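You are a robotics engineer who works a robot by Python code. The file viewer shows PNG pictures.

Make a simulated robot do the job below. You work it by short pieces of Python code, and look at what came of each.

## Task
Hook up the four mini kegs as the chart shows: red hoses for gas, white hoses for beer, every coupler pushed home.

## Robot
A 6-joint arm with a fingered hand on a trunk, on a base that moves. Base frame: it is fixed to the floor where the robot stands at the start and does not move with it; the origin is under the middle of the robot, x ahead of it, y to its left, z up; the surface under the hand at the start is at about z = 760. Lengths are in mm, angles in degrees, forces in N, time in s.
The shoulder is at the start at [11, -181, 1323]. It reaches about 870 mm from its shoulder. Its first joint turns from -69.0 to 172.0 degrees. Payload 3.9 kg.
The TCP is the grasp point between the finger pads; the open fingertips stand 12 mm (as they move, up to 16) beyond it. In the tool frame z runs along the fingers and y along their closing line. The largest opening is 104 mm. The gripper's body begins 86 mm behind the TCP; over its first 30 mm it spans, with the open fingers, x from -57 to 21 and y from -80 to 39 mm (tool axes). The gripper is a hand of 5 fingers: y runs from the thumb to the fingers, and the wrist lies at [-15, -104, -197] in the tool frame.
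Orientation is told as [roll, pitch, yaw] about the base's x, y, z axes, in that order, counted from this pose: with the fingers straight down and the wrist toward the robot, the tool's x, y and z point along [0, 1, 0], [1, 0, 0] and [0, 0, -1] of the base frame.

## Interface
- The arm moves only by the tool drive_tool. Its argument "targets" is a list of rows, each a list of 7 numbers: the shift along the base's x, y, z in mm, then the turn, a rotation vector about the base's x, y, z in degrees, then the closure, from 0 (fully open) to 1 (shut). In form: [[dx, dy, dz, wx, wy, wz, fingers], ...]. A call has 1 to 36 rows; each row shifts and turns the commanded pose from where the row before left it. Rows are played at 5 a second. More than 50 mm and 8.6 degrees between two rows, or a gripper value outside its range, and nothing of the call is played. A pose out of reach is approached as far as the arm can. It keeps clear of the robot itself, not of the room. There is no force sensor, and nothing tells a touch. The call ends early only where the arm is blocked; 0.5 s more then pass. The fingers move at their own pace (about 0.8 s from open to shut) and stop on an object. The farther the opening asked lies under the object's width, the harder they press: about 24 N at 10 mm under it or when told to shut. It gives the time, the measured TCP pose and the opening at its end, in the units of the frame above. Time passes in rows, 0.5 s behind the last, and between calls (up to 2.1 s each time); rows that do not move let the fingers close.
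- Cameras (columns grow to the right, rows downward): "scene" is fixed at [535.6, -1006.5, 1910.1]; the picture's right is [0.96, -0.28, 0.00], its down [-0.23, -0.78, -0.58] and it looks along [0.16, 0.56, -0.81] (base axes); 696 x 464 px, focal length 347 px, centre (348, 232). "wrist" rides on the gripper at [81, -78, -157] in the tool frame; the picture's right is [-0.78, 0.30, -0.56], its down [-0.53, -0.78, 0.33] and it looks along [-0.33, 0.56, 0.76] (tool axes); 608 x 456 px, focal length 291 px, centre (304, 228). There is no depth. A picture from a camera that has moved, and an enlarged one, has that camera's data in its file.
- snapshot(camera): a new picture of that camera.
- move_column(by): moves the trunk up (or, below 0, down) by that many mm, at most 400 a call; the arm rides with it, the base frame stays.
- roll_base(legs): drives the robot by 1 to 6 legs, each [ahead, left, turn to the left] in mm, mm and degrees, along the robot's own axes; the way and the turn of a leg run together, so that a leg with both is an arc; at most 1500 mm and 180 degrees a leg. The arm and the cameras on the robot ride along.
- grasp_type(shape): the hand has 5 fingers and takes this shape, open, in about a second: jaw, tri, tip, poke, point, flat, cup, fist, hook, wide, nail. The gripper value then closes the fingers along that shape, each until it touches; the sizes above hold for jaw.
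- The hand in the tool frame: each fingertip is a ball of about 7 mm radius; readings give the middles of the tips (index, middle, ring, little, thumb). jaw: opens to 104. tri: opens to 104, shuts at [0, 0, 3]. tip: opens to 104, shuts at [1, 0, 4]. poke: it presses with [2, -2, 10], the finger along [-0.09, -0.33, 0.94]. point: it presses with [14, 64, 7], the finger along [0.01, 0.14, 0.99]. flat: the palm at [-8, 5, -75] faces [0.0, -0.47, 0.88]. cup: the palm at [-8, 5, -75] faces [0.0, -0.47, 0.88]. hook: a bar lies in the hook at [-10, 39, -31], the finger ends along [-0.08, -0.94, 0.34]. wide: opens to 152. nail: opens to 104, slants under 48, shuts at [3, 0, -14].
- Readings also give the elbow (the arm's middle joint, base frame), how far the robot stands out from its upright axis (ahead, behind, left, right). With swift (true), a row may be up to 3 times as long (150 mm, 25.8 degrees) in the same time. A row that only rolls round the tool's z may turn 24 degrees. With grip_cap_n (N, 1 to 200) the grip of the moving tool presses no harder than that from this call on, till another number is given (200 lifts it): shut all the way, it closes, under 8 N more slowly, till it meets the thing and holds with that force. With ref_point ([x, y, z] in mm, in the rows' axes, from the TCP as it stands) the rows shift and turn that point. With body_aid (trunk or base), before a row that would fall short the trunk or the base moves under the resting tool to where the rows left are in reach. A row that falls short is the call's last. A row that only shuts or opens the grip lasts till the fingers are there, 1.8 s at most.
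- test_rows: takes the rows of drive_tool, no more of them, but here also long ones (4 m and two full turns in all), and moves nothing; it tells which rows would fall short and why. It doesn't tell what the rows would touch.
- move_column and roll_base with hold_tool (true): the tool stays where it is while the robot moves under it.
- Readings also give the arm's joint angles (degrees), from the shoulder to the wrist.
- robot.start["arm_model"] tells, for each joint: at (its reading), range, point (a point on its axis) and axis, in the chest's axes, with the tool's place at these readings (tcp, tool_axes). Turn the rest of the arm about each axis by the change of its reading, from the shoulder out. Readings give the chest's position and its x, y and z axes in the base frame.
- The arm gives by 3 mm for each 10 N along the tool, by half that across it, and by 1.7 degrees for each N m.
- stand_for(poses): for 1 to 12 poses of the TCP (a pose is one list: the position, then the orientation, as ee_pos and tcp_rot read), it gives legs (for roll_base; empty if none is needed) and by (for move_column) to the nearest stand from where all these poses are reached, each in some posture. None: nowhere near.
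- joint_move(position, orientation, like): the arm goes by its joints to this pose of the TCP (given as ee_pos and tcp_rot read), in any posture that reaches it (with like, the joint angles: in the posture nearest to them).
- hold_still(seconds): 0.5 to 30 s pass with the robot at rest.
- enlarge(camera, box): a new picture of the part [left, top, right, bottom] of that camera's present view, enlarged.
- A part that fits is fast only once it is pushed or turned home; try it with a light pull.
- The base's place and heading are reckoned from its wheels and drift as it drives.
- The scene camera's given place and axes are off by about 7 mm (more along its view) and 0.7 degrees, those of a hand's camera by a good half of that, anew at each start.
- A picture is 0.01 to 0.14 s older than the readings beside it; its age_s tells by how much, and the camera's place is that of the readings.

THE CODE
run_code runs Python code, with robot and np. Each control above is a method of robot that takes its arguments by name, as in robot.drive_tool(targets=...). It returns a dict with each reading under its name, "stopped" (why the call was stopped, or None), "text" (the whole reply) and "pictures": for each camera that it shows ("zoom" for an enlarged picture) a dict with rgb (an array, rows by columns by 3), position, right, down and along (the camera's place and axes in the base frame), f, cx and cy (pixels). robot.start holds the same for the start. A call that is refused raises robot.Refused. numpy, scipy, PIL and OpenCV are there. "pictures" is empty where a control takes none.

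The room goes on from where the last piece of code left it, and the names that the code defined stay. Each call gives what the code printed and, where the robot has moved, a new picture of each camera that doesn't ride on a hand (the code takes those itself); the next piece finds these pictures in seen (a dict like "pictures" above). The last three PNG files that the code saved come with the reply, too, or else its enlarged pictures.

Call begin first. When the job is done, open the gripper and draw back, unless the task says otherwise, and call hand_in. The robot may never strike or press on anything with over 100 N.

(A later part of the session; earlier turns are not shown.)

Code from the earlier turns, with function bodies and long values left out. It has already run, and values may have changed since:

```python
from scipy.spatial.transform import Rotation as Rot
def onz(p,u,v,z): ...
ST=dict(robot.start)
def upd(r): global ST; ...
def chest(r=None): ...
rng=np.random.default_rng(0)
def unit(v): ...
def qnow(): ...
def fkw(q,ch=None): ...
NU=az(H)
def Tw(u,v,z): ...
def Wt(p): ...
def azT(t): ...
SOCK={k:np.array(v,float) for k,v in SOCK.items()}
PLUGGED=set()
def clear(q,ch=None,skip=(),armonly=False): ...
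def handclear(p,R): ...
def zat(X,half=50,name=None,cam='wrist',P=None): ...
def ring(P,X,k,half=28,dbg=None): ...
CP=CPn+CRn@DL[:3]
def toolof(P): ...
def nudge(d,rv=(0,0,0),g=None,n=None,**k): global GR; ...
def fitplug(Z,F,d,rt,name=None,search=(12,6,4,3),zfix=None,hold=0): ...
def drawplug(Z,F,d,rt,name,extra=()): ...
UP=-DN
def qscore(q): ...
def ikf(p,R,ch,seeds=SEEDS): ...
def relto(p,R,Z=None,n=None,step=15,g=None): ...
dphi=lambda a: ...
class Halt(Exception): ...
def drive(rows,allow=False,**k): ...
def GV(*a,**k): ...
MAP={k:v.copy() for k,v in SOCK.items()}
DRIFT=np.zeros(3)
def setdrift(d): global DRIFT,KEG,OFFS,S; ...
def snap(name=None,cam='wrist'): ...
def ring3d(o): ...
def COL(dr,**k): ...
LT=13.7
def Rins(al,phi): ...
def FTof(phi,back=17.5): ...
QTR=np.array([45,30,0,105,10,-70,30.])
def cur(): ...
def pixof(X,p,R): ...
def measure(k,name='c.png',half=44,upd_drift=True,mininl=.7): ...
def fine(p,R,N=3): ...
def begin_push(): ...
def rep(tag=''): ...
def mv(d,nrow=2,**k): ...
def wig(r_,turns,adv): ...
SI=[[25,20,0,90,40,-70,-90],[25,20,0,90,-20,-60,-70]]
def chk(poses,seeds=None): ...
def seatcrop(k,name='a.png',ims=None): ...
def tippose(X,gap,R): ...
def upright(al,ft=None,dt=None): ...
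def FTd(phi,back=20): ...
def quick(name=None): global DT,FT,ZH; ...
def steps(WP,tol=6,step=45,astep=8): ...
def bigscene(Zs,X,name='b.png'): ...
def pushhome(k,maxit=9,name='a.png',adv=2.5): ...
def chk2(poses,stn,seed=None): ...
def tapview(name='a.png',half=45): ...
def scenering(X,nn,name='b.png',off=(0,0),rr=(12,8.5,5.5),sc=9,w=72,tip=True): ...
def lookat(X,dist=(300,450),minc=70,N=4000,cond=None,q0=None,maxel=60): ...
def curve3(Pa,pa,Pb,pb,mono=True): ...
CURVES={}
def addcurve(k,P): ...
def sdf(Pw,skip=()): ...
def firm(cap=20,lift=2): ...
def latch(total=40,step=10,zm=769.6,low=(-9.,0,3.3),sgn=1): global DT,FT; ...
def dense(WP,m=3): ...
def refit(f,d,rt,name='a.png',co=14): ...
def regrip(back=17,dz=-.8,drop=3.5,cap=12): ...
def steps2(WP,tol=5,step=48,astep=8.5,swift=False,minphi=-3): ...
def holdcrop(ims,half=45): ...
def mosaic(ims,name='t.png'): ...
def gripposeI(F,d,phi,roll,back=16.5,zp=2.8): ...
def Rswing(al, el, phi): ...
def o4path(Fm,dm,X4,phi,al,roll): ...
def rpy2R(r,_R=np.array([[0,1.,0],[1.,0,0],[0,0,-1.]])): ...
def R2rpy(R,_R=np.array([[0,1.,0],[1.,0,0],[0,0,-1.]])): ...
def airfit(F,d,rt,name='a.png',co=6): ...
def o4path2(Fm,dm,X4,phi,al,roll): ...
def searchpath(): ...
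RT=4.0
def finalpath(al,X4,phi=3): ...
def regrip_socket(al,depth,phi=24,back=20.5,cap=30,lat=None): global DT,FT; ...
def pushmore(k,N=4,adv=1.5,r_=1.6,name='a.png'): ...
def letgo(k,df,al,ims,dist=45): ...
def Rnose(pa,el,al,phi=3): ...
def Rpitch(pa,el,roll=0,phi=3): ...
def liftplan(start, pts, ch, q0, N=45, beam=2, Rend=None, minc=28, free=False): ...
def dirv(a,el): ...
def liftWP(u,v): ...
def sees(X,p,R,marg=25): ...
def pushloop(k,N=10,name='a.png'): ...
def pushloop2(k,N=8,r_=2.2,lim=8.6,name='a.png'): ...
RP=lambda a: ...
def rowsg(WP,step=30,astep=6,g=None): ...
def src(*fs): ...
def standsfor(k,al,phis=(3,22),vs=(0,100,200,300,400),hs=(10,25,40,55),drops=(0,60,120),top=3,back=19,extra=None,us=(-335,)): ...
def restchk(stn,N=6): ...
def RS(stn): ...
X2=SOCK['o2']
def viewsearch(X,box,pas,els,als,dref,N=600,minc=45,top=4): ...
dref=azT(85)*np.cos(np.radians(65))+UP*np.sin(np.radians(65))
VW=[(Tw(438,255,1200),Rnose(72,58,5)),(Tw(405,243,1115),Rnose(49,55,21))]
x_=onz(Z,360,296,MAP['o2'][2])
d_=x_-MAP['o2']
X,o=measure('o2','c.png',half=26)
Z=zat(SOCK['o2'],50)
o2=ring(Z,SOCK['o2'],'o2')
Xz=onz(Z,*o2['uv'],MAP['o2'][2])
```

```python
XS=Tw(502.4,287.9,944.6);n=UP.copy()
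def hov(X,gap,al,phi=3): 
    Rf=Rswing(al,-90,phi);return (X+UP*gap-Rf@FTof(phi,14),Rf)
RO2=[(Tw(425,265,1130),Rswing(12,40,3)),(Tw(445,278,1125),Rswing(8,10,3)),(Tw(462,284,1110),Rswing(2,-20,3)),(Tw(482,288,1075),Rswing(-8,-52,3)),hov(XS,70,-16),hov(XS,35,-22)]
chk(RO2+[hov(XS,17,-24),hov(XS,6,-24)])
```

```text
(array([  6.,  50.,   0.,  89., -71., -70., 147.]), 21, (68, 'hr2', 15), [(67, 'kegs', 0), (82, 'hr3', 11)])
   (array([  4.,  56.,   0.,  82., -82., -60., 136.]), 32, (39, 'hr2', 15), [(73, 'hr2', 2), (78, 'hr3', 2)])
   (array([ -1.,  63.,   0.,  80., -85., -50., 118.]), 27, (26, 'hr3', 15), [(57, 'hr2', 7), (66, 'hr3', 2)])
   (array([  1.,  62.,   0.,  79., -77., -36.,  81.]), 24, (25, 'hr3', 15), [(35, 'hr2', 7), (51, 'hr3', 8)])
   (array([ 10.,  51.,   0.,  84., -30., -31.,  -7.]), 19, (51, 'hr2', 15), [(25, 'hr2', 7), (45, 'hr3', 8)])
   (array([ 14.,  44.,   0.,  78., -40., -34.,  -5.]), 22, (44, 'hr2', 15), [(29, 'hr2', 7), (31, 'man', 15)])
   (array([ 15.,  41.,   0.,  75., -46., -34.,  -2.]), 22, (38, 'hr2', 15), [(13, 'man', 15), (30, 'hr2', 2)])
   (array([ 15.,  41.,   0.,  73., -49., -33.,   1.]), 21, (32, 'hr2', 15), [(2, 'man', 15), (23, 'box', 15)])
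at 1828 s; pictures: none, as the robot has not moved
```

```python
ok=steps2(RO2[:4],minphi=-5)
Zs=zat(Tw(450,200,1000),70,'s.png',cam='scene')
```

```text
t1829.8 quick F [14.6  1.1  6.3] phi 2.9 yaw 3.2 pinch [0.  0.2 5.6] score 0.65 gap 9.7
t1831.2 quick F [14.2  1.5  7.1] phi 3.9 yaw 3.9 pinch [0.  0.5 6.2] score 0.67 gap 9.7
t1832.4 quick F [13.9  1.5  7.6] phi 5.2 yaw 2.9 pinch [0.  0.8 6.3] score 0.65 gap 10.6
t1834.0 quick F [14.2  1.4  7.4] phi 4.4 yaw 2.7 pinch [0.  0.7 6.3] score 0.69 gap 10.6
at 1834 s; pictures: scene, t.png, s.png
```

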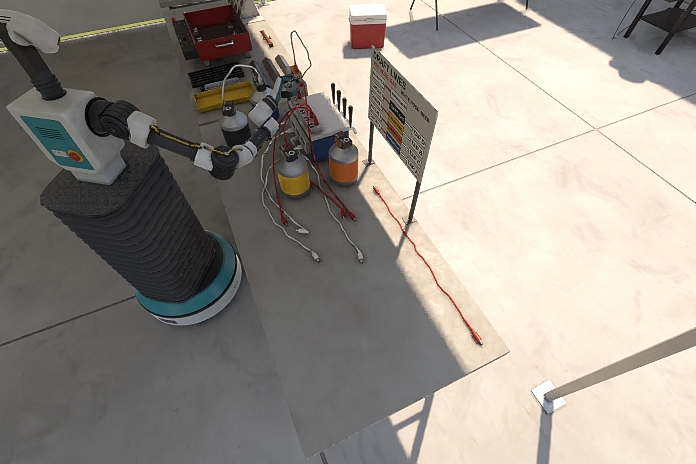

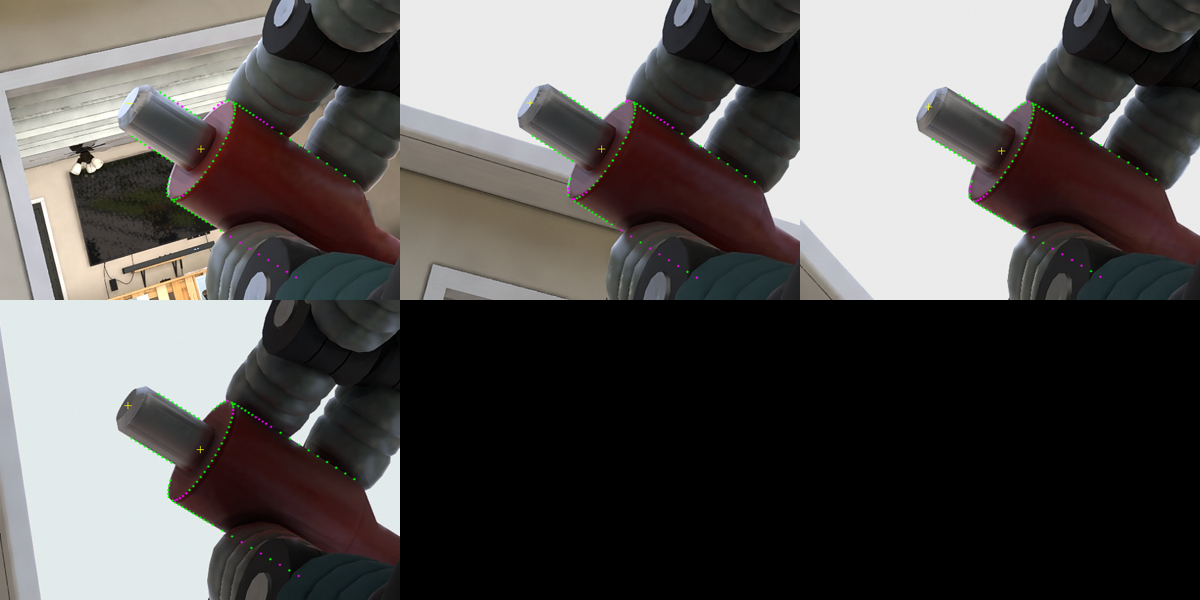

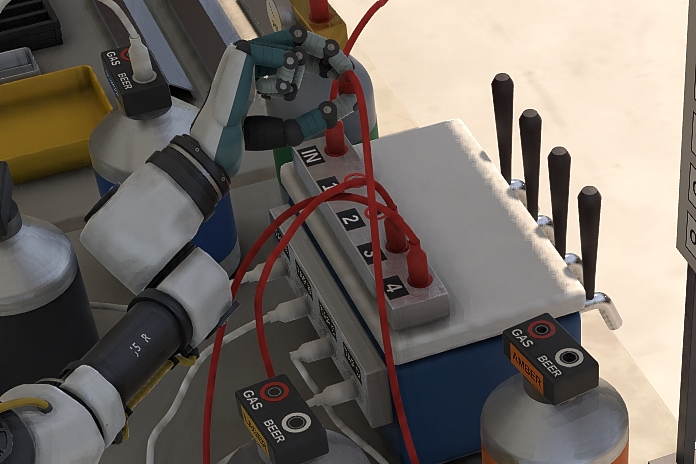

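```python
ok=steps2([(Tw(492,288,1045),Rswing(-12,-72,3)),hov(XS,55,-16),hov(XS,30,-20)],minphi=-5)
Zs=zat(Tw(480,250,1000),58,'s.png',cam='scene')
```

```text
t1835.0 quick F [14.3  1.6  7.3] phi 3.4 yaw 2.3 pinch [0.  1.  6.5] score 0.67 gap 10.3
t1836.1 quick F [14.1  1.5  7.2] phi 4.1 yaw 2.7 pinch [0.  0.8 6.2] score 0.67 gap 10.3
t1837.1 quick F [14.1  1.5  7.5] phi 4.4 yaw 2.6 pinch [0.  0.9 6.4] score 0.63 gap 10.3
at 1837 s; pictures: scene, t.png, s.png
```

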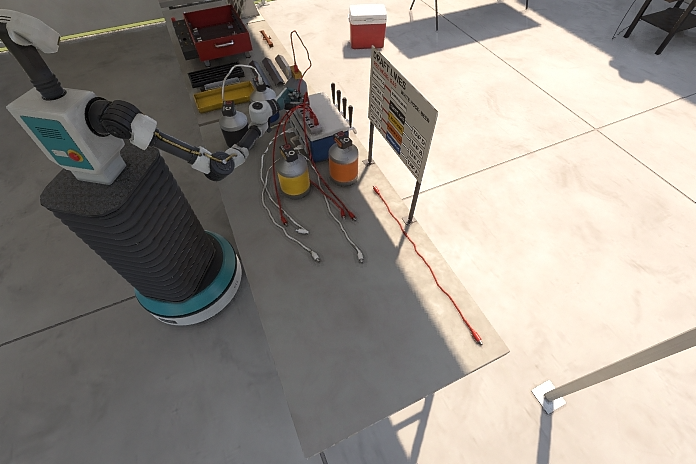

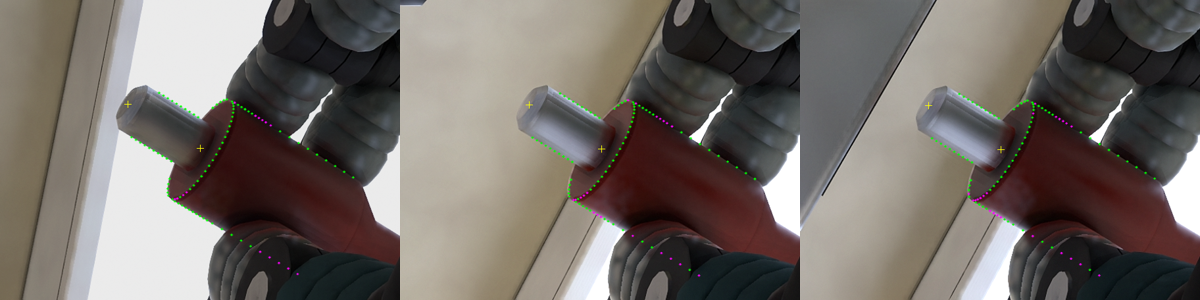

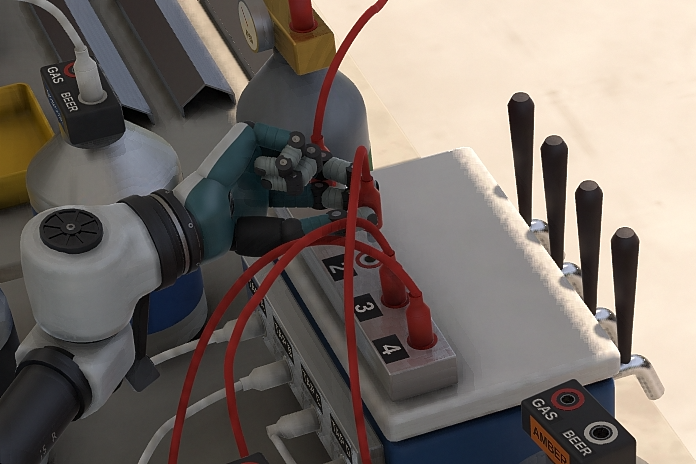

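```python
FT=np.array([14.15,1.4,7.3]);DT=unit([np.cos(np.radians(4.2)),np.sin(np.radians(2.3)),np.sin(np.radians(4.2))])
Ru=upright(Rins(-20,4),DT);pt,_=tippose(XS,3.5,Ru);chk([(pt,Ru),(pt-n*11,Ru)])
relto(pt+n*4,Ru,step=5);fine(pt,Ru,N=3);quick('a.png');Zs=scenering(XS,n,'b.png')
```

```text
Traceback (most recent call last):
  File "code238", line 3, in upright
    R=Rins(al,np.degrees(np.arctan2(dt[2],dt[0])));return Rot.align_vectors([-n],[R@dt])[0].as_matrix()@R
  File "code99", line 2, in Rins
    def Rins(al,phi): return Rplug(DN,azT(al)*(1 if phi<90 else -1),phi)
                                      ~~~^^^^
  File "code15", line 4, in azT
    def azT(t): return az(t+H)
                       ~~^^^^^
  File "code164", line 1, in az
    def az(t): return np.array([np.cos(np.radians(t)),np.sin(np.radians(t)),0.])
                      ~~~~~~~~^^^^^^^^^^^^^^^^^^^^^^^^^^^^^^^^^^^^^^^^^^^^^^^^^^
ValueError: setting an array element with a sequence. The requested array has an inhomogeneous shape after 1 dimensions. The detected shape was (3,) + inhomogeneous part.
at 1837 s; pictures: none, as the robot has not moved
```

```python
Ru=upright(-20,DT);pt,_=tippose(XS,3.5,Ru);chk([(pt,Ru),(pt-n*11,Ru)])
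relto(pt+n*4,Ru,step=5);fine(pt,Ru,N=3);quick('a.png');Zs=scenering(XS,n,'b.png')
```

```text
(array([ 12.,  44.,   0.,  78., -38., -32.,  -7.]), 20, (40, 'hr2', 15), [(15, 'man', 15), (24, 'hr2', 2)])
   (array([ 12.,  43.,   0.,  76., -41., -31.,  -5.]), 19, (34, 'hr2', 15), [(4, 'man', 15), (22, 'hr2', 2)])
  fine [ 0.1  1.2 -2.6] [-0.   0.1 -0. ]
t1840.3 quick F [14.5  1.2  6.1] phi 1.8 yaw 3.3 pinch [0.  0.3 5.6] score 0.59 gap 10.0
px per mm: u [10.9 -3.1] v [-4.2 -6.5] z [ -1.2 -10.2]
at 1840 s; pictures: scene, a.png, b.png
```

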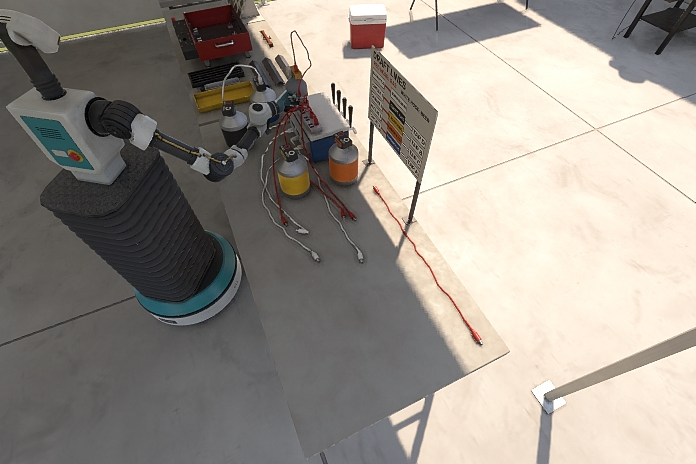

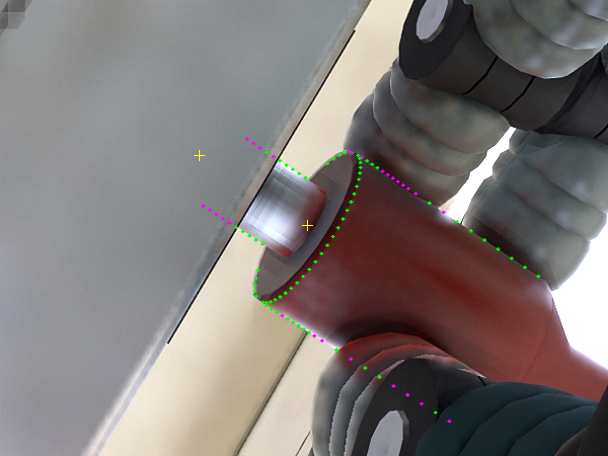

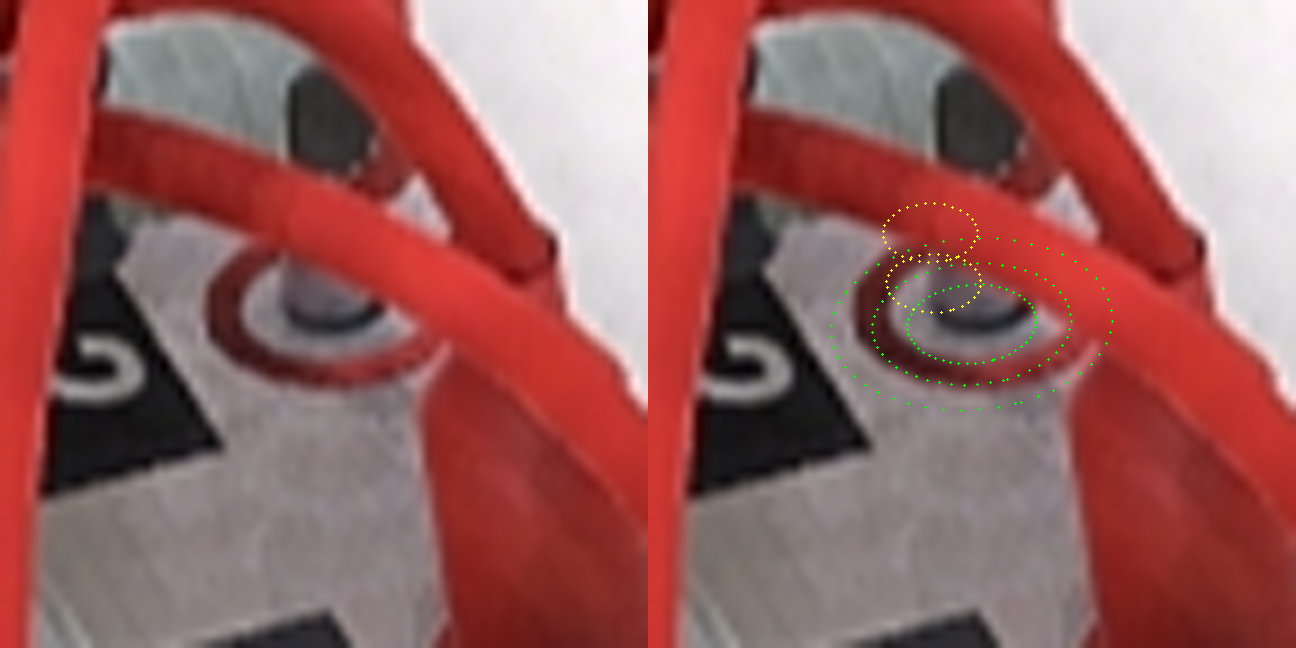

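```python
FT=np.array([14.15,1.4,7.3]);DT=unit([np.cos(np.radians(4.2)),np.sin(np.radians(2.3)),np.sin(np.radians(4.2))])
begin_push();ims=[];rep('start')
for i in range(3):
    mv(-n*3,2);g_,df,sd=rep();holdcrop(ims)
    if df>3.5: break
mosaic(ims,'a.png');Zs=scenering(XS,n,'b.png')
```

```text
start tip 3.6 deficit 0.1 side [-0.1 -0.4  0. ] lat [-0.8 -0.8  0. ] gap 10.0 idx [ 8.6 13.7  4.2] th [  0.7 -12.4   3. ]
   tip 1.8 deficit 1.3 side [0.7 0.1 0. ] lat [ 0.1 -0.3  0. ] gap 10.0 idx [ 8.6 13.7  4.2] th [ -0.3 -14.    2.8]
t1843.2 gap 10.0 [8.6, 13.7, 4.2] [-8.8, 12.9, 3.7] [-0.3, -14.0, 2.8]
   tip -1.4 deficit 1.1 side [0.6 0.1 0. ] lat [-0.1 -0.2  0. ] gap 10.3 idx [ 8.6 13.7  4.2] th [ -0.3 -14.    2.8]
t1844.4 gap 10.3 [8.6, 13.7, 4.2] [-8.8, 12.9, 3.7] [-0.3, -14.0, 2.8]
   tip -2.2 deficit 3.3 side [-0.4  0.9  0. ] lat [-1.   0.6  0. ] gap 10.3 idx [ 8.6 13.7  4.2] th [ -1.7 -14.    2.1]
t1845.3 gap 10.3 [8.6, 13.7, 4.2] [-8.8, 12.9, 3.7] [-1.7, -14.0, 2.1]
px per mm: u [10.9 -3.1] v [-4.2 -6.5] z [ -1.2 -10.2]
at 1845 s; pictures: scene, a.png, b.png
```

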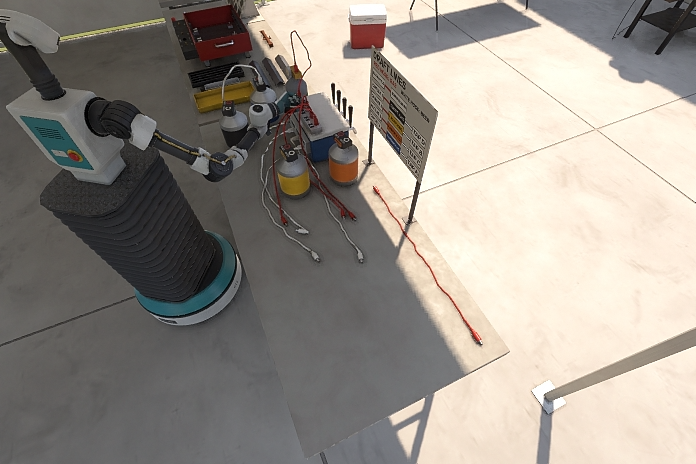

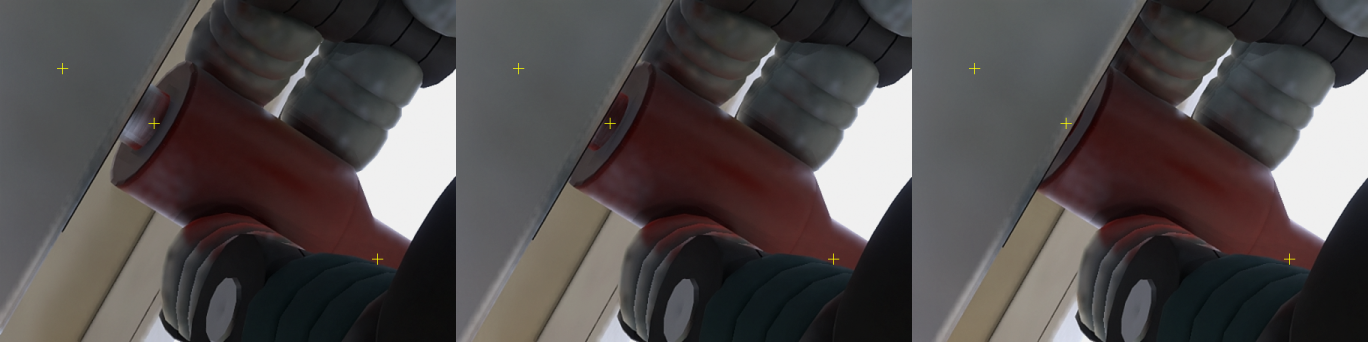

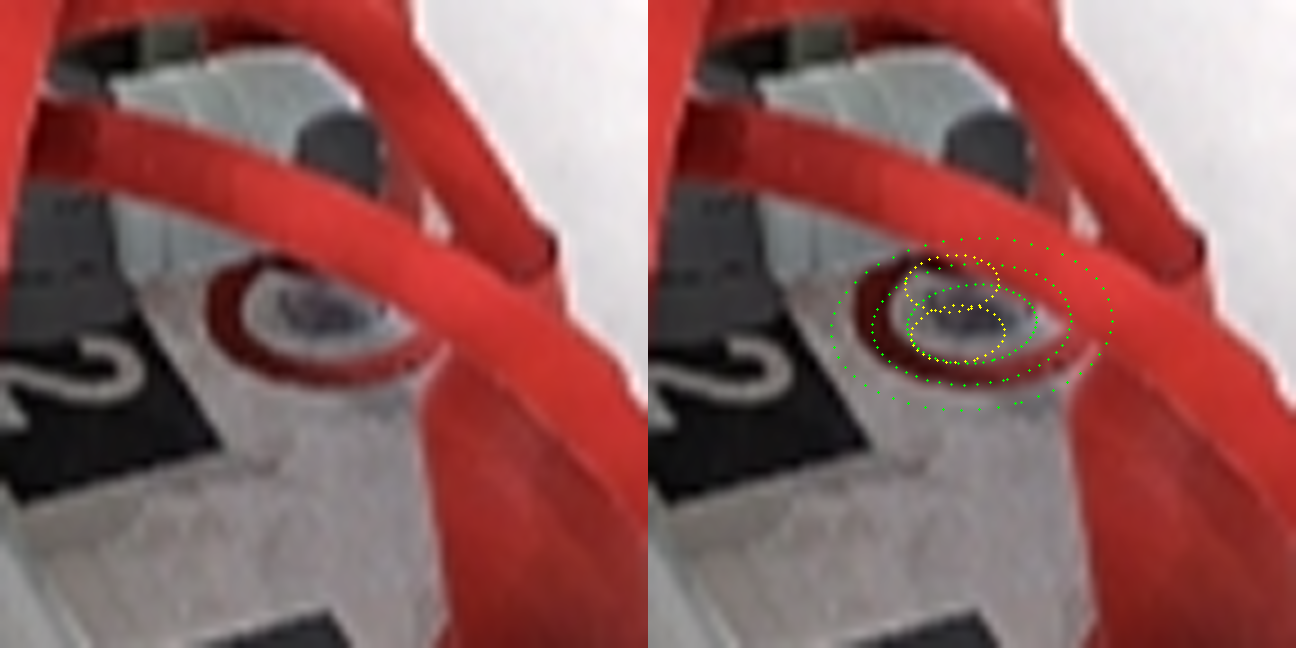

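```python
ims=[]
for i in range(3):
    wig(1.2,1,0 if df>3 else 1.8);g_,df,sd=rep();holdcrop(ims)
    if df>4.5 or ST['finger_gap']<7.5: break
mosaic(ims,'a.png');Zs=scenering(XS,n,'b.png')
```

```text
tip -3.8 deficit 1.7 side [-0.3  0.7  0. ] lat [-0.9  0.4  0. ] gap 10.6 idx [ 8.6 13.7  4.2] th [ -0.3 -13.9   3. ]
t1847.0 gap 10.6 [8.6, 13.7, 4.2] [-8.8, 12.9, 3.7] [-0.3, -13.9, 3.0]
   tip -5.1 deficit 2.2 side [-0.5  0.3  0. ] lat [-1.1  0.   0. ] gap 11.1 idx [ 8.6 13.7  4.2] th [ -0.3 -13.9   3. ]
t1848.6 gap 11.1 [8.6, 13.7, 4.2] [-9.0, 12.7, 4.5] [-0.3, -13.9, 3.0]
   tip -6.4 deficit 2.6 side [0.3 0.7 0. ] lat [-0.2  0.5  0. ] gap 11.8 idx [ 8.6 13.7  4.2] th [ -0.3 -13.9   3. ]
t1850.3 gap 11.8 [8.6, 13.7, 4.2] [-9.0, 12.7, 4.5] [-0.3, -13.9, 3.0]
px per mm: u [10.9 -3.1] v [-4.2 -6.5] z [ -1.2 -10.2]
at 1850 s; pictures: scene, a.png, b.png
```

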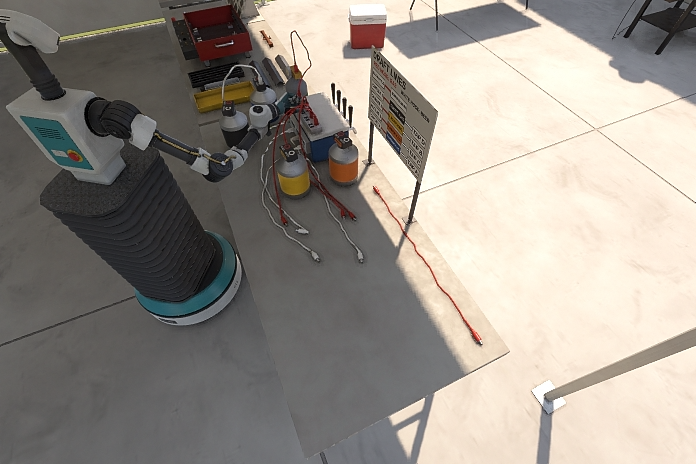

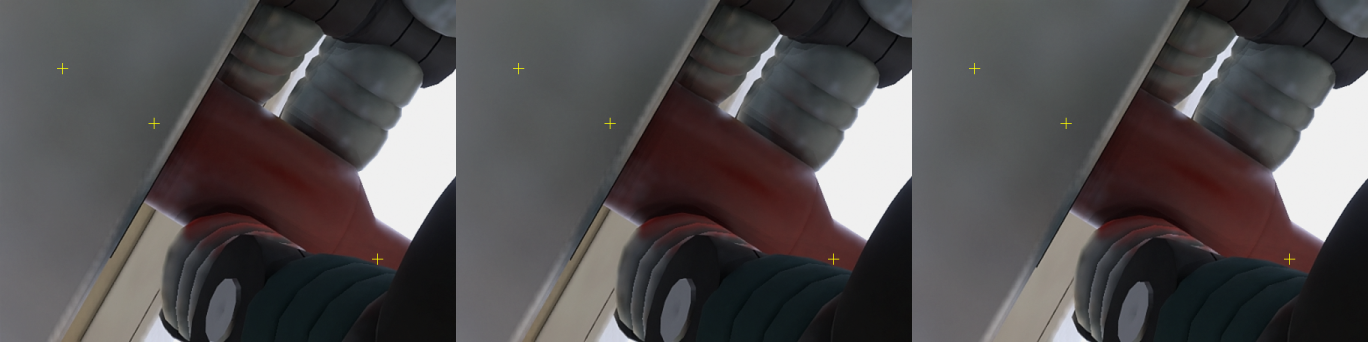

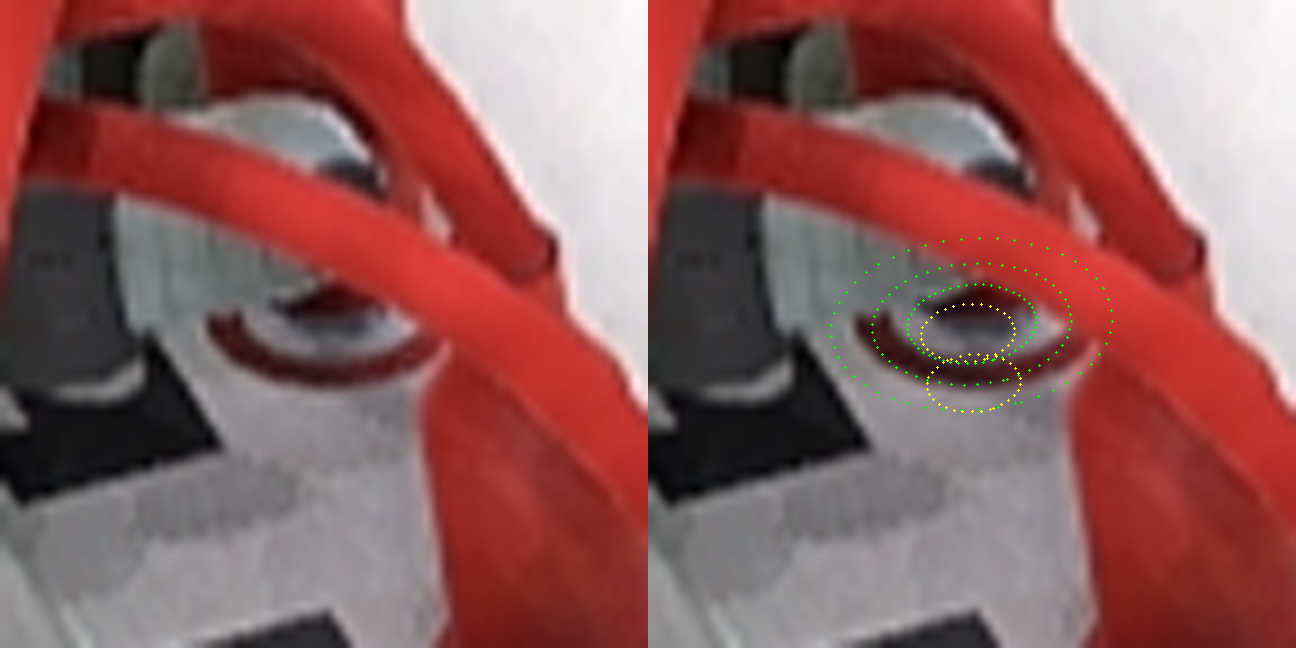

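```python
wig(1.2,1,1.5);g_,df,sd=rep()
def side_open(k,al,depth,df,phi=22,back=20):
    global FT,DT
    if df>1: mv(n*(df-.7),2)
    Fp=XS+n*(LT-depth);Rn=Rins(al,phi);ft=FTd(phi,back);ft[1]=0;pt=Fp-Rn@ft
    chk([(pt,Rn),(pt-n*6,Rn)],seeds=SI)
    nudge([0,0,0],g=.76);relto(pt,Rn,step=4);fine(pt,Rn,N=2);FT,DT=ft,dphi(phi)
    return airfit(Fp,-n,RT,'a.png',co=4)
F_,d_,Z=side_open('o2',-22,8,df)
```

```text
tip -7.2 deficit 3.4 side [-0.7  0.9  0. ] lat [-1.3  0.7  0. ] gap 11.4 idx [ 9.4 13.6  3.8] th [ -0.3 -13.9   3. ]
   (array([ 17.,  46.,   0.,  84.,  -8., -43., -21.]), 31, (70, 'hr2', 16), [(25, 'man', 9), (26, 'hr2', 2)])
   (array([ 16.,  45.,   0.,  83.,  -9., -42., -20.]), 30, (66, 'hr2', 16), [(19, 'man', 9), (23, 'hr2', 2)])
  fine [ 0.7 -0.2  1. ] [ 0.   0.1 -0.1]
[507.1 291.  952. ] 57.6 -86.0 0.41 tool [17.1  3.4 11.5]
[506.8 291.1 952.1] 56.1 -85.8 0.39 tool [17.1  3.3 11.3]
[507.1 291.1 951.9] 114.1 -85.7 0.38 tool [17.2  3.5 11.6]
at 1857 s; pictures: scene, a.png
```

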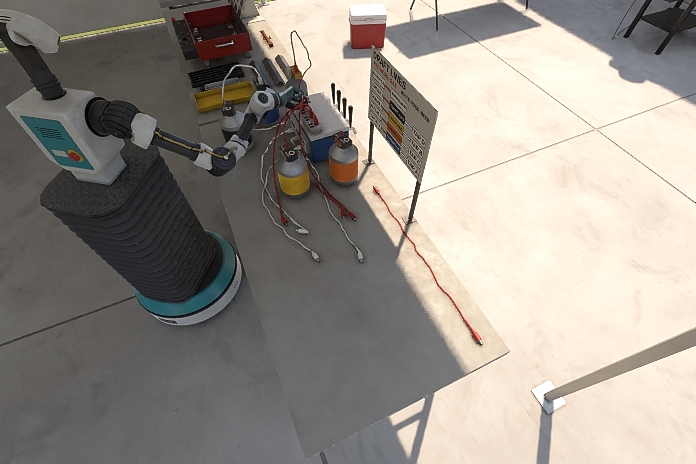

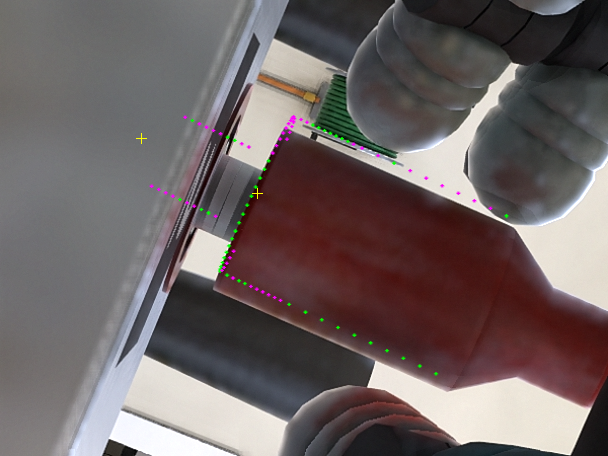

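```python
Fp=XS+n*5.5
def sockfit(Fp,name='a.png'):
    Z=zat(Fp+n*8,50);p,R=toolof(Z);out=[]
    e1=R[:,1]
    for s in (-2,-1,0,1,2):
        for h in (-1.5,0,1.5):
            F1,d1,q=fitplug(Z,Fp+e1*s+n*h,-n,RT,search=(5,3,2.5),hold=2);out.append((q,F1,d1))
    out.sort(key=lambda o:-o[0])
    for q,F1,d1 in out[:3]: print(round(q,2),Wt(F1),'tilt',np.degrees(np.arccos(-d1@n)).round(1),'tool',R.T@(F1-p))
    drawplug(Z,out[0][1],out[0][2],RT,name);return out[0][1],out[0][2],Z
F_,d_,Z=sockfit(Fp);print(FT)
```

```text
0.64 [502.2 289.3 951.8] tilt 2.0 tool [18.7 -0.   8. ]
0.64 [502.2 289.3 951.8] tilt 2.0 tool [18.7 -0.   8. ]
0.48 [502.3 289.3 951. ] tilt 2.5 tool [19.4  0.   8.4]
[18.5  0.  10.5]
at 1857 s; pictures: a.png
```

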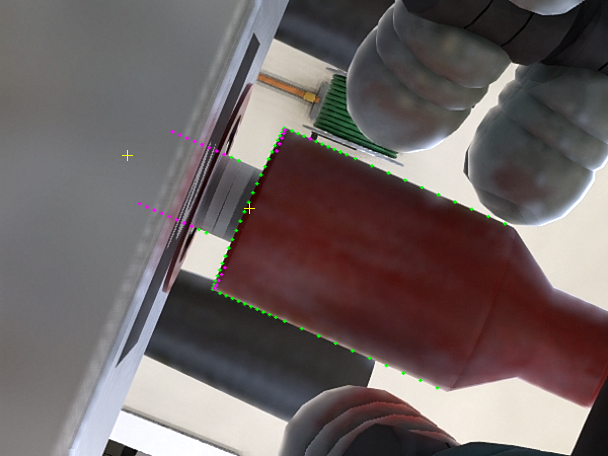

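```python
p,R=cur();nudge(-R[:,2]*2.0,n=2);F_,d_,Z=sockfit(F_)
nudge([0,0,0],g=1.,grip_cap_n=30);print(ST['finger_gap'],ST['fingertips']);ims=[];holdcrop(ims);mosaic(ims,'b.png')
```

```text
0.65 [500.7 288.8 950.5] tilt 2.0 tool [18.7 -0.1 10.1]
0.65 [500.7 288.8 950.5] tilt 1.9 tool [18.7 -0.2 10.1]
0.62 [500.5 288.8 950.9] tilt 1.6 tool [18.4 -0.2  9.8]
10.4 [[8.8, 12.9, 3.3], [-9.3, 11.5, 3.9], [-25.3, -6.8, -60.9], [-35.9, -6.3, -67.6], [0.2, -12.9, 1.6]]
t1859.4 gap 10.4 [8.8, 12.9, 3.3] [-9.3, 11.5, 3.9] [0.2, -12.9, 1.6]
at 1859 s; pictures: scene, a.png, b.png
```

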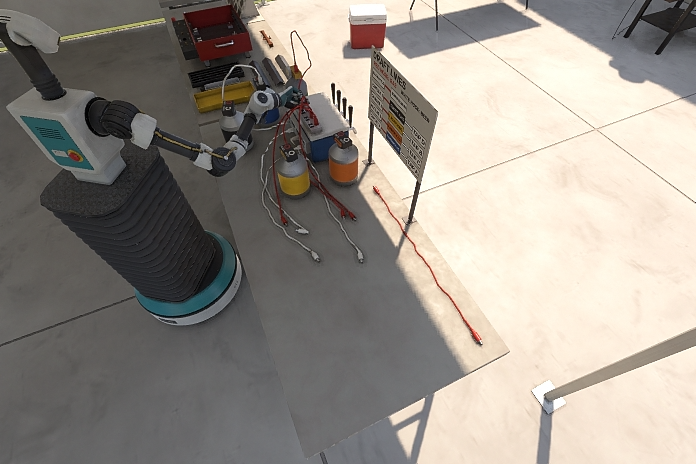

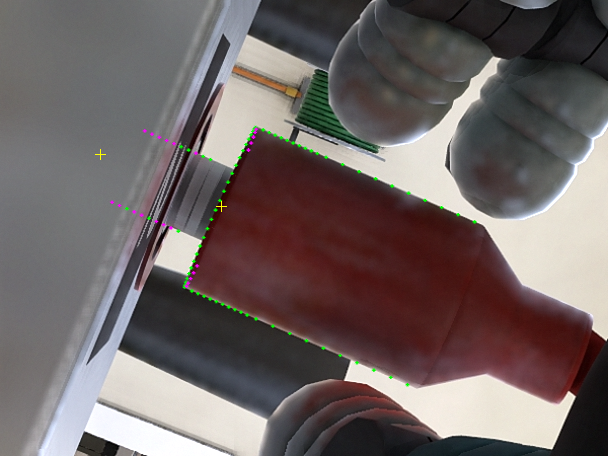

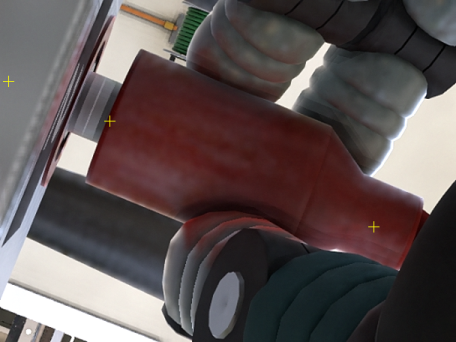

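```python
begin_push();g_,df=pushloop2('o2',N=9)
```

```text
now tip -6.7 deficit 0.3 side [0.5 0.5 0. ] lat [-1.2 -0.   0. ] gap 10.1 idx [ 9.3 12.6  4.2] th [  0.2 -12.9   1.6]
   tip -7.7 deficit 1.2 side [0.4 0.6 0. ] lat [-1.2  0.1  0. ] gap 10.1 idx [ 9.3 12.6  4.2] th [  0.2 -12.9   1.6]
   tip -8.1 deficit 2.6 side [ 0.7 -0.8  0. ] lat [-0.8 -1.4  0. ] gap 11.5 idx [ 6.8 12.3  2.6] th [ -0.9 -12.7   2.3]
   tip -8.6 deficit 3.8 side [ 0.4 -0.9  0. ] lat [-1.1 -1.4  0. ] gap 11.6 idx [ 7.5 11.3  3.7] th [ -0.9 -12.7   2.3]
   tip -10.0 deficit 4.2 side [0.7 1.7 0. ] lat [-0.8  1.1  0. ] gap 11.7 idx [ 7.5 11.3  3.7] th [ -2.1 -12.6   2.2]
   tip -10.1 deficit 5.9 side [0.9 2.  0. ] lat [-0.6  1.5  0. ] gap 9.6 idx [ 8.2 12.1  4.4] th [ -1.1 -13.    1.3]
   tip -11.7 deficit 6.1 side [-0.4  0.5  0. ] lat [-1.8 -0.1  0. ] gap 9.5 idx [ 8.2 12.1  4.4] th [ -1.1 -13.    1.3]
   tip -14.0 deficit 5.6 side [0.3 0.2 0. ] lat [-1.2 -0.4  0. ] gap 10.1 idx [ 7.5 11.7  2.6] th [ -1.1 -13.    1.3]
   tip -13.7 deficit 7.7 side [ 0.2 -0.3  0. ] lat [-1.2 -0.8  0. ] gap 10.7 idx [ 7.5 11.7  2.6] th [ -1.1 -13.    1.3]
   tip -14.8 deficit 8.1 side [0.3 0.2 0. ] lat [-1.  -0.2  0. ] gap 10.6 idx [ 7.3 11.9  2.4] th [ -3.  -13.5   2.1]
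at 1876 s; pictures: scene, a.png
```

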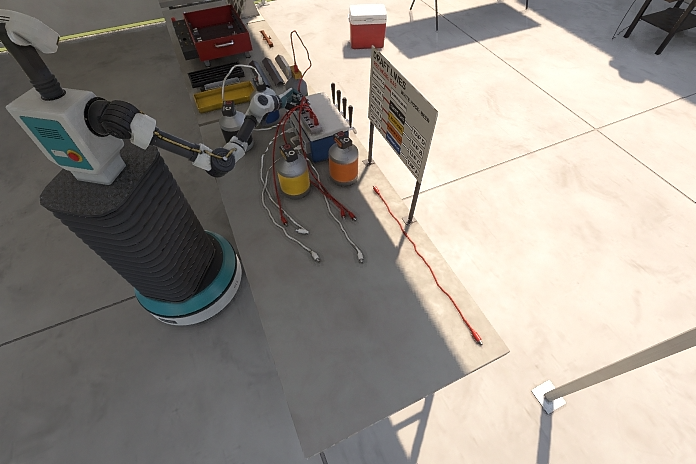

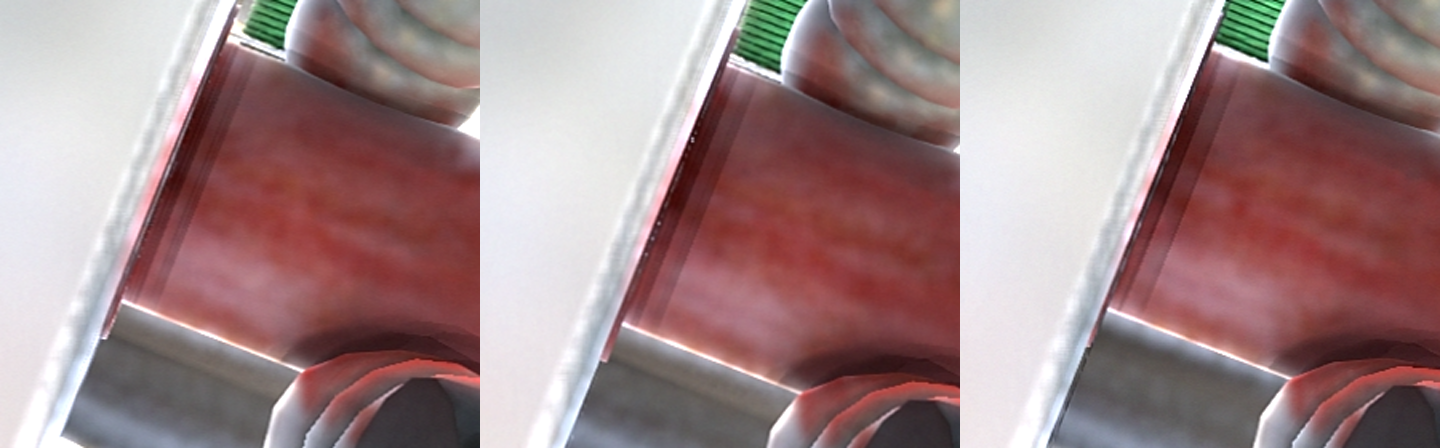

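```python
def letgo2(k,df,al,path=None,g=.73,minc=20):
    p,R=cur();p=p+n*1
    path=path or [(-azT(al)*22+UP*4),(-azT(al)*45+UP*18)]
    WP=[(p+d_,R) for d_ in path];q=qnow()
    for w in WP:
        q=ikf(*w,chest(),[q]);c=clear(q,skip=tuple(CURVES),armonly=True);print(np.round(q),c,handclear(*w)[:2])
        if c[0]<minc: raise Halt('withdrawal too close')
    ims=[];mv(n*max(df-.5,0),3);seatcrop(k,ims=ims);nudge([0,0,0],g=g);seatcrop(k,ims=ims)
    drive(rowsg(WP,step=12));seatcrop(k,ims=ims);mosaic(ims,'a.png');PLUGGED.add(k)
letgo2('o2',df,-28);Zs=zat(Tw(450,200,980),70,'s.png',cam='scene')
```

```text
[ 15.  44.   0.  87. -12. -46. -19.] (49, 'kegs', 15) [(24, 'man', 9), (34, 'hr2', 7)]
[ 15.  43.   0.  92. -12. -51. -20.] (33, 'kegs', 15) [(44, 'hr2', 7), (46, 'man', 9)]
at 1879 s; pictures: scene, a.png, s.png
```

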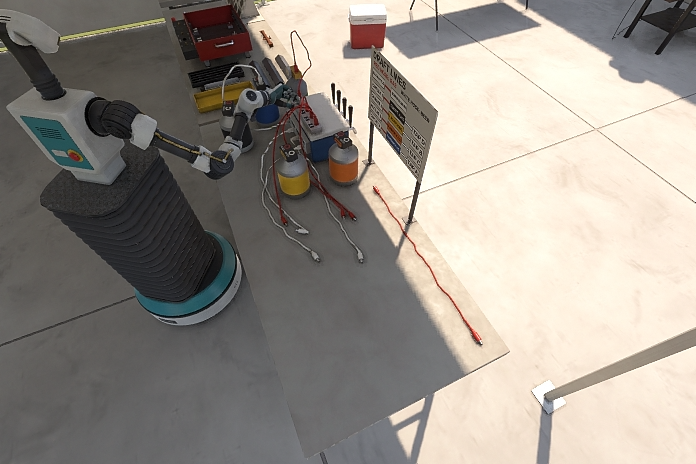

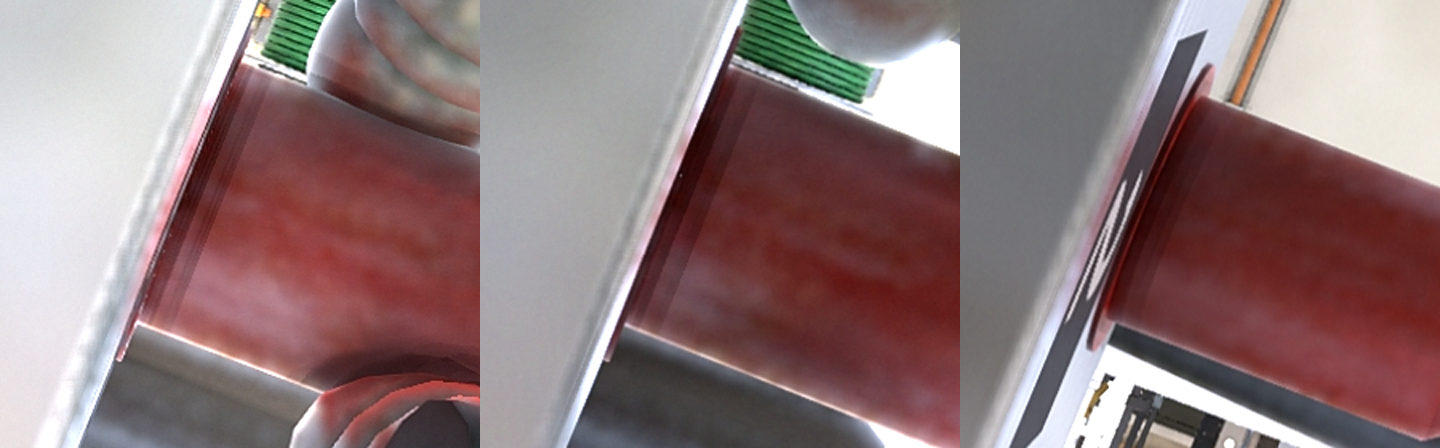

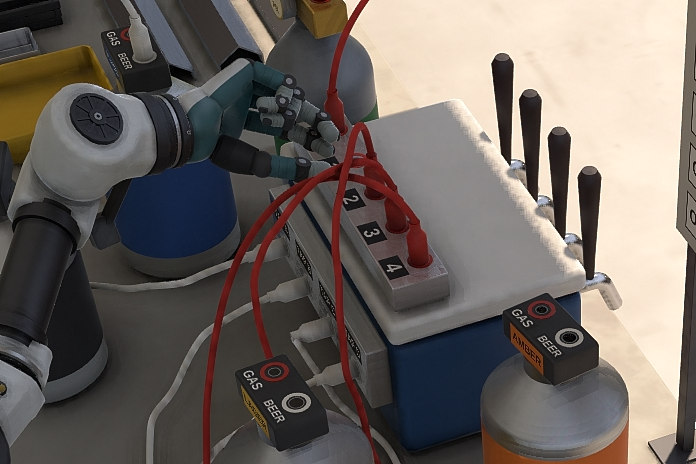

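```python
p,R=cur();ax=azT(-22+90);RP=lambda a:Rot.from_rotvec(ax*np.radians(a)).as_matrix()@R
WP=[(p+UP*35+azT(130)*12,RP(4)),(p+UP*100+azT(130)*20,RP(8)),(p+UP*150+azT(130)*20,RP(12))]
def safe(WP,minc=22,m=2,pr=False):
    q=qnow();worst=(999,);wh=(999,);ws=99
    for w in dense([cur()]+WP,m)[1:]:
        q=ikf(*w,chest(),[q])
        if q is None: raise Halt('no ik on path')
        worst=min(worst,clear(q,skip=tuple(CURVES),armonly=True));wh=min(wh,handclear(*w)[0]);ws=min(ws,qscore(q))
        if pr: print(np.round(q),clear(q,armonly=True),handclear(*w)[0])
    print('path: arm',worst,'hand',wh,'score',round(ws))
    if worst[0]<minc or ws<-3: raise Halt('path not safe')
safe(WP);drive(rowsg(WP,step=30));W=snap('w.png');Zs=zat(Tw(420,50,900),100,'s.png',cam='scene')
```

```text
path: arm (42, 'kegs', 15) hand (50, 'hr2', 8) score 33
at 1881 s; pictures: scene, w.png, s.png
```

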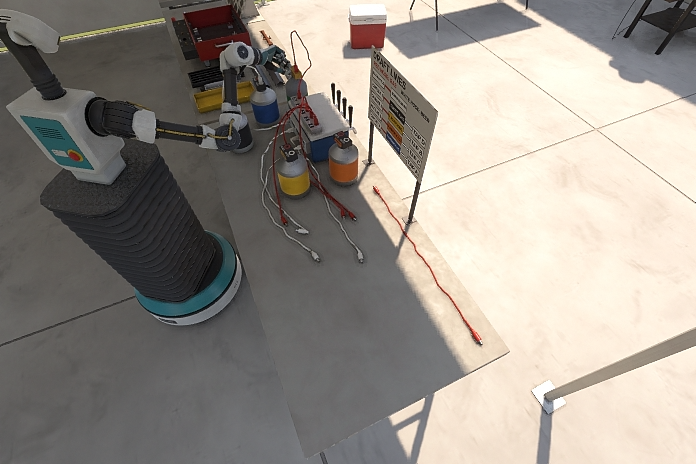

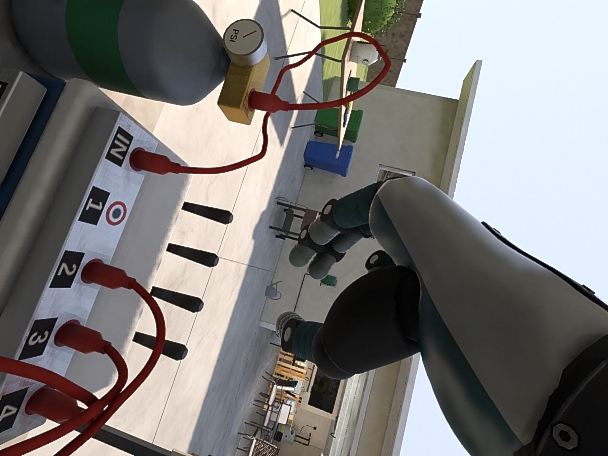

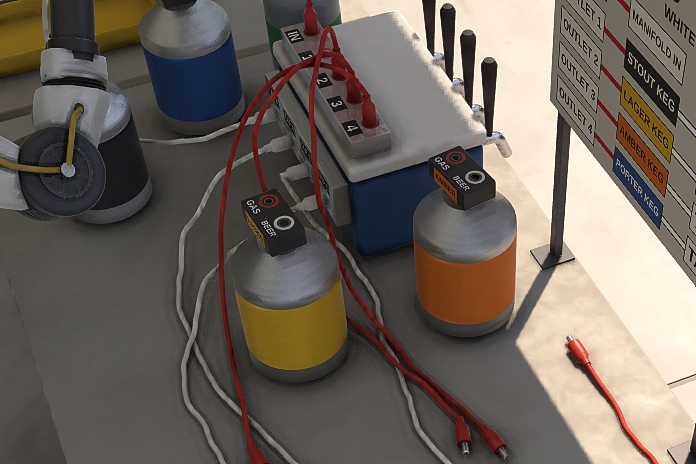

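```python
addcurve('r4',[(502,288,985),(495,275,1025),(470,235,1050),(440,190,1030),(425,150,970),(415,100,880),(415,30,800),(430,-60,775),(470,-190,770)])
COL(0);GV(*fkw(QTR),q1=QTR)
GR=0.;r=upd(robot.grasp_type(shape='hook'));print(ST['fingertips'],ST['finger_gap'])
W=snap('w.png');Zs=zat(cur()[0],58,'s.png',cam='scene')
for g in (.3,):
    nudge([0,0,0],g=g,n=3);print(g,ST['fingertips'])
```

```text
stand (-342, 195, 56.6, 0.0) None
t 1886.4 pos [567.3, 574.4, 1337.8] rot [18.9, -42.5, 34.1] gap 30.0 q [45.7, 28.6, 0.0, 105.6, 8.7, -71.2, 29.8] base [-68.7, 187.6, 64.8] stop None
[[8.3, 35.6, -15.0], [-10.7, 41.4, -8.0], [-27.3, 33.1, -15.7], [-46.4, 23.4, -29.4], [47.6, 48.2, -42.3]] 40.1
0.3 [[7.8, 18.2, -25.5], [-9.3, 20.4, -19.9], [-26.7, 16.0, -24.9], [-45.4, 8.8, -38.9], [49.8, 48.8, -42.6]]
at 1889 s; pictures: scene, w.png, s.png
```

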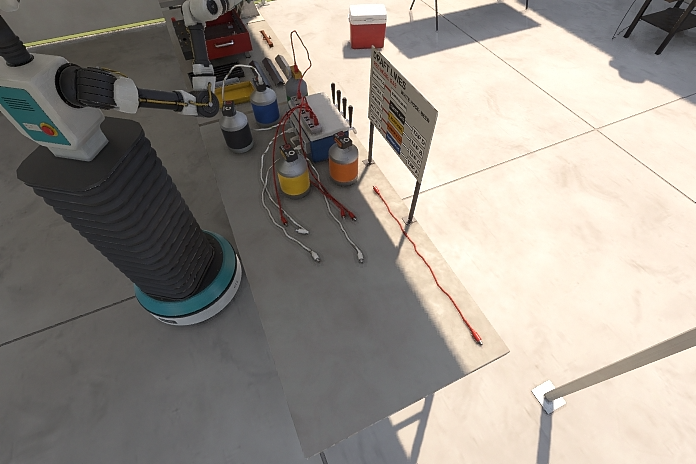

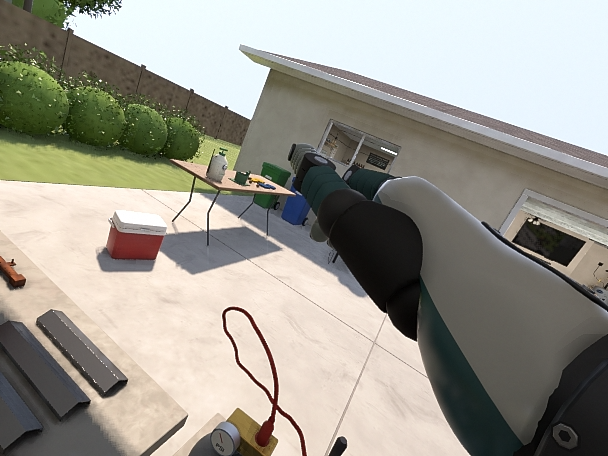

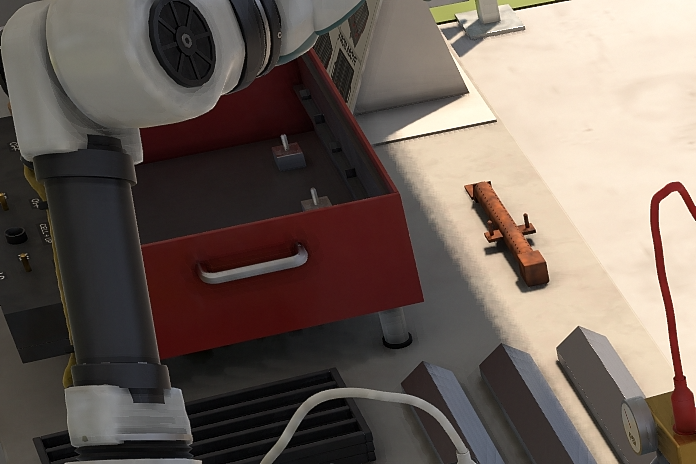

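```python
nudge([0,0,0],g=0.,n=3);HT=np.array(ST['fingertips']);print(HT)
Zs=zat(Tw(660,-150,860),80,'s.png',cam='scene');print(Wt(DRIFT+NU*300.7))
```

```text
[[  8.2  33.  -15.4]
 [-10.2  37.1  -9.7]
 [-27.8  31.  -15.7]
 [-47.5  20.7 -30. ]
 [ 48.9  48.2 -41.5]]
[12.2 24.3  0. ]
at 1890 s; pictures: scene, s.png
```

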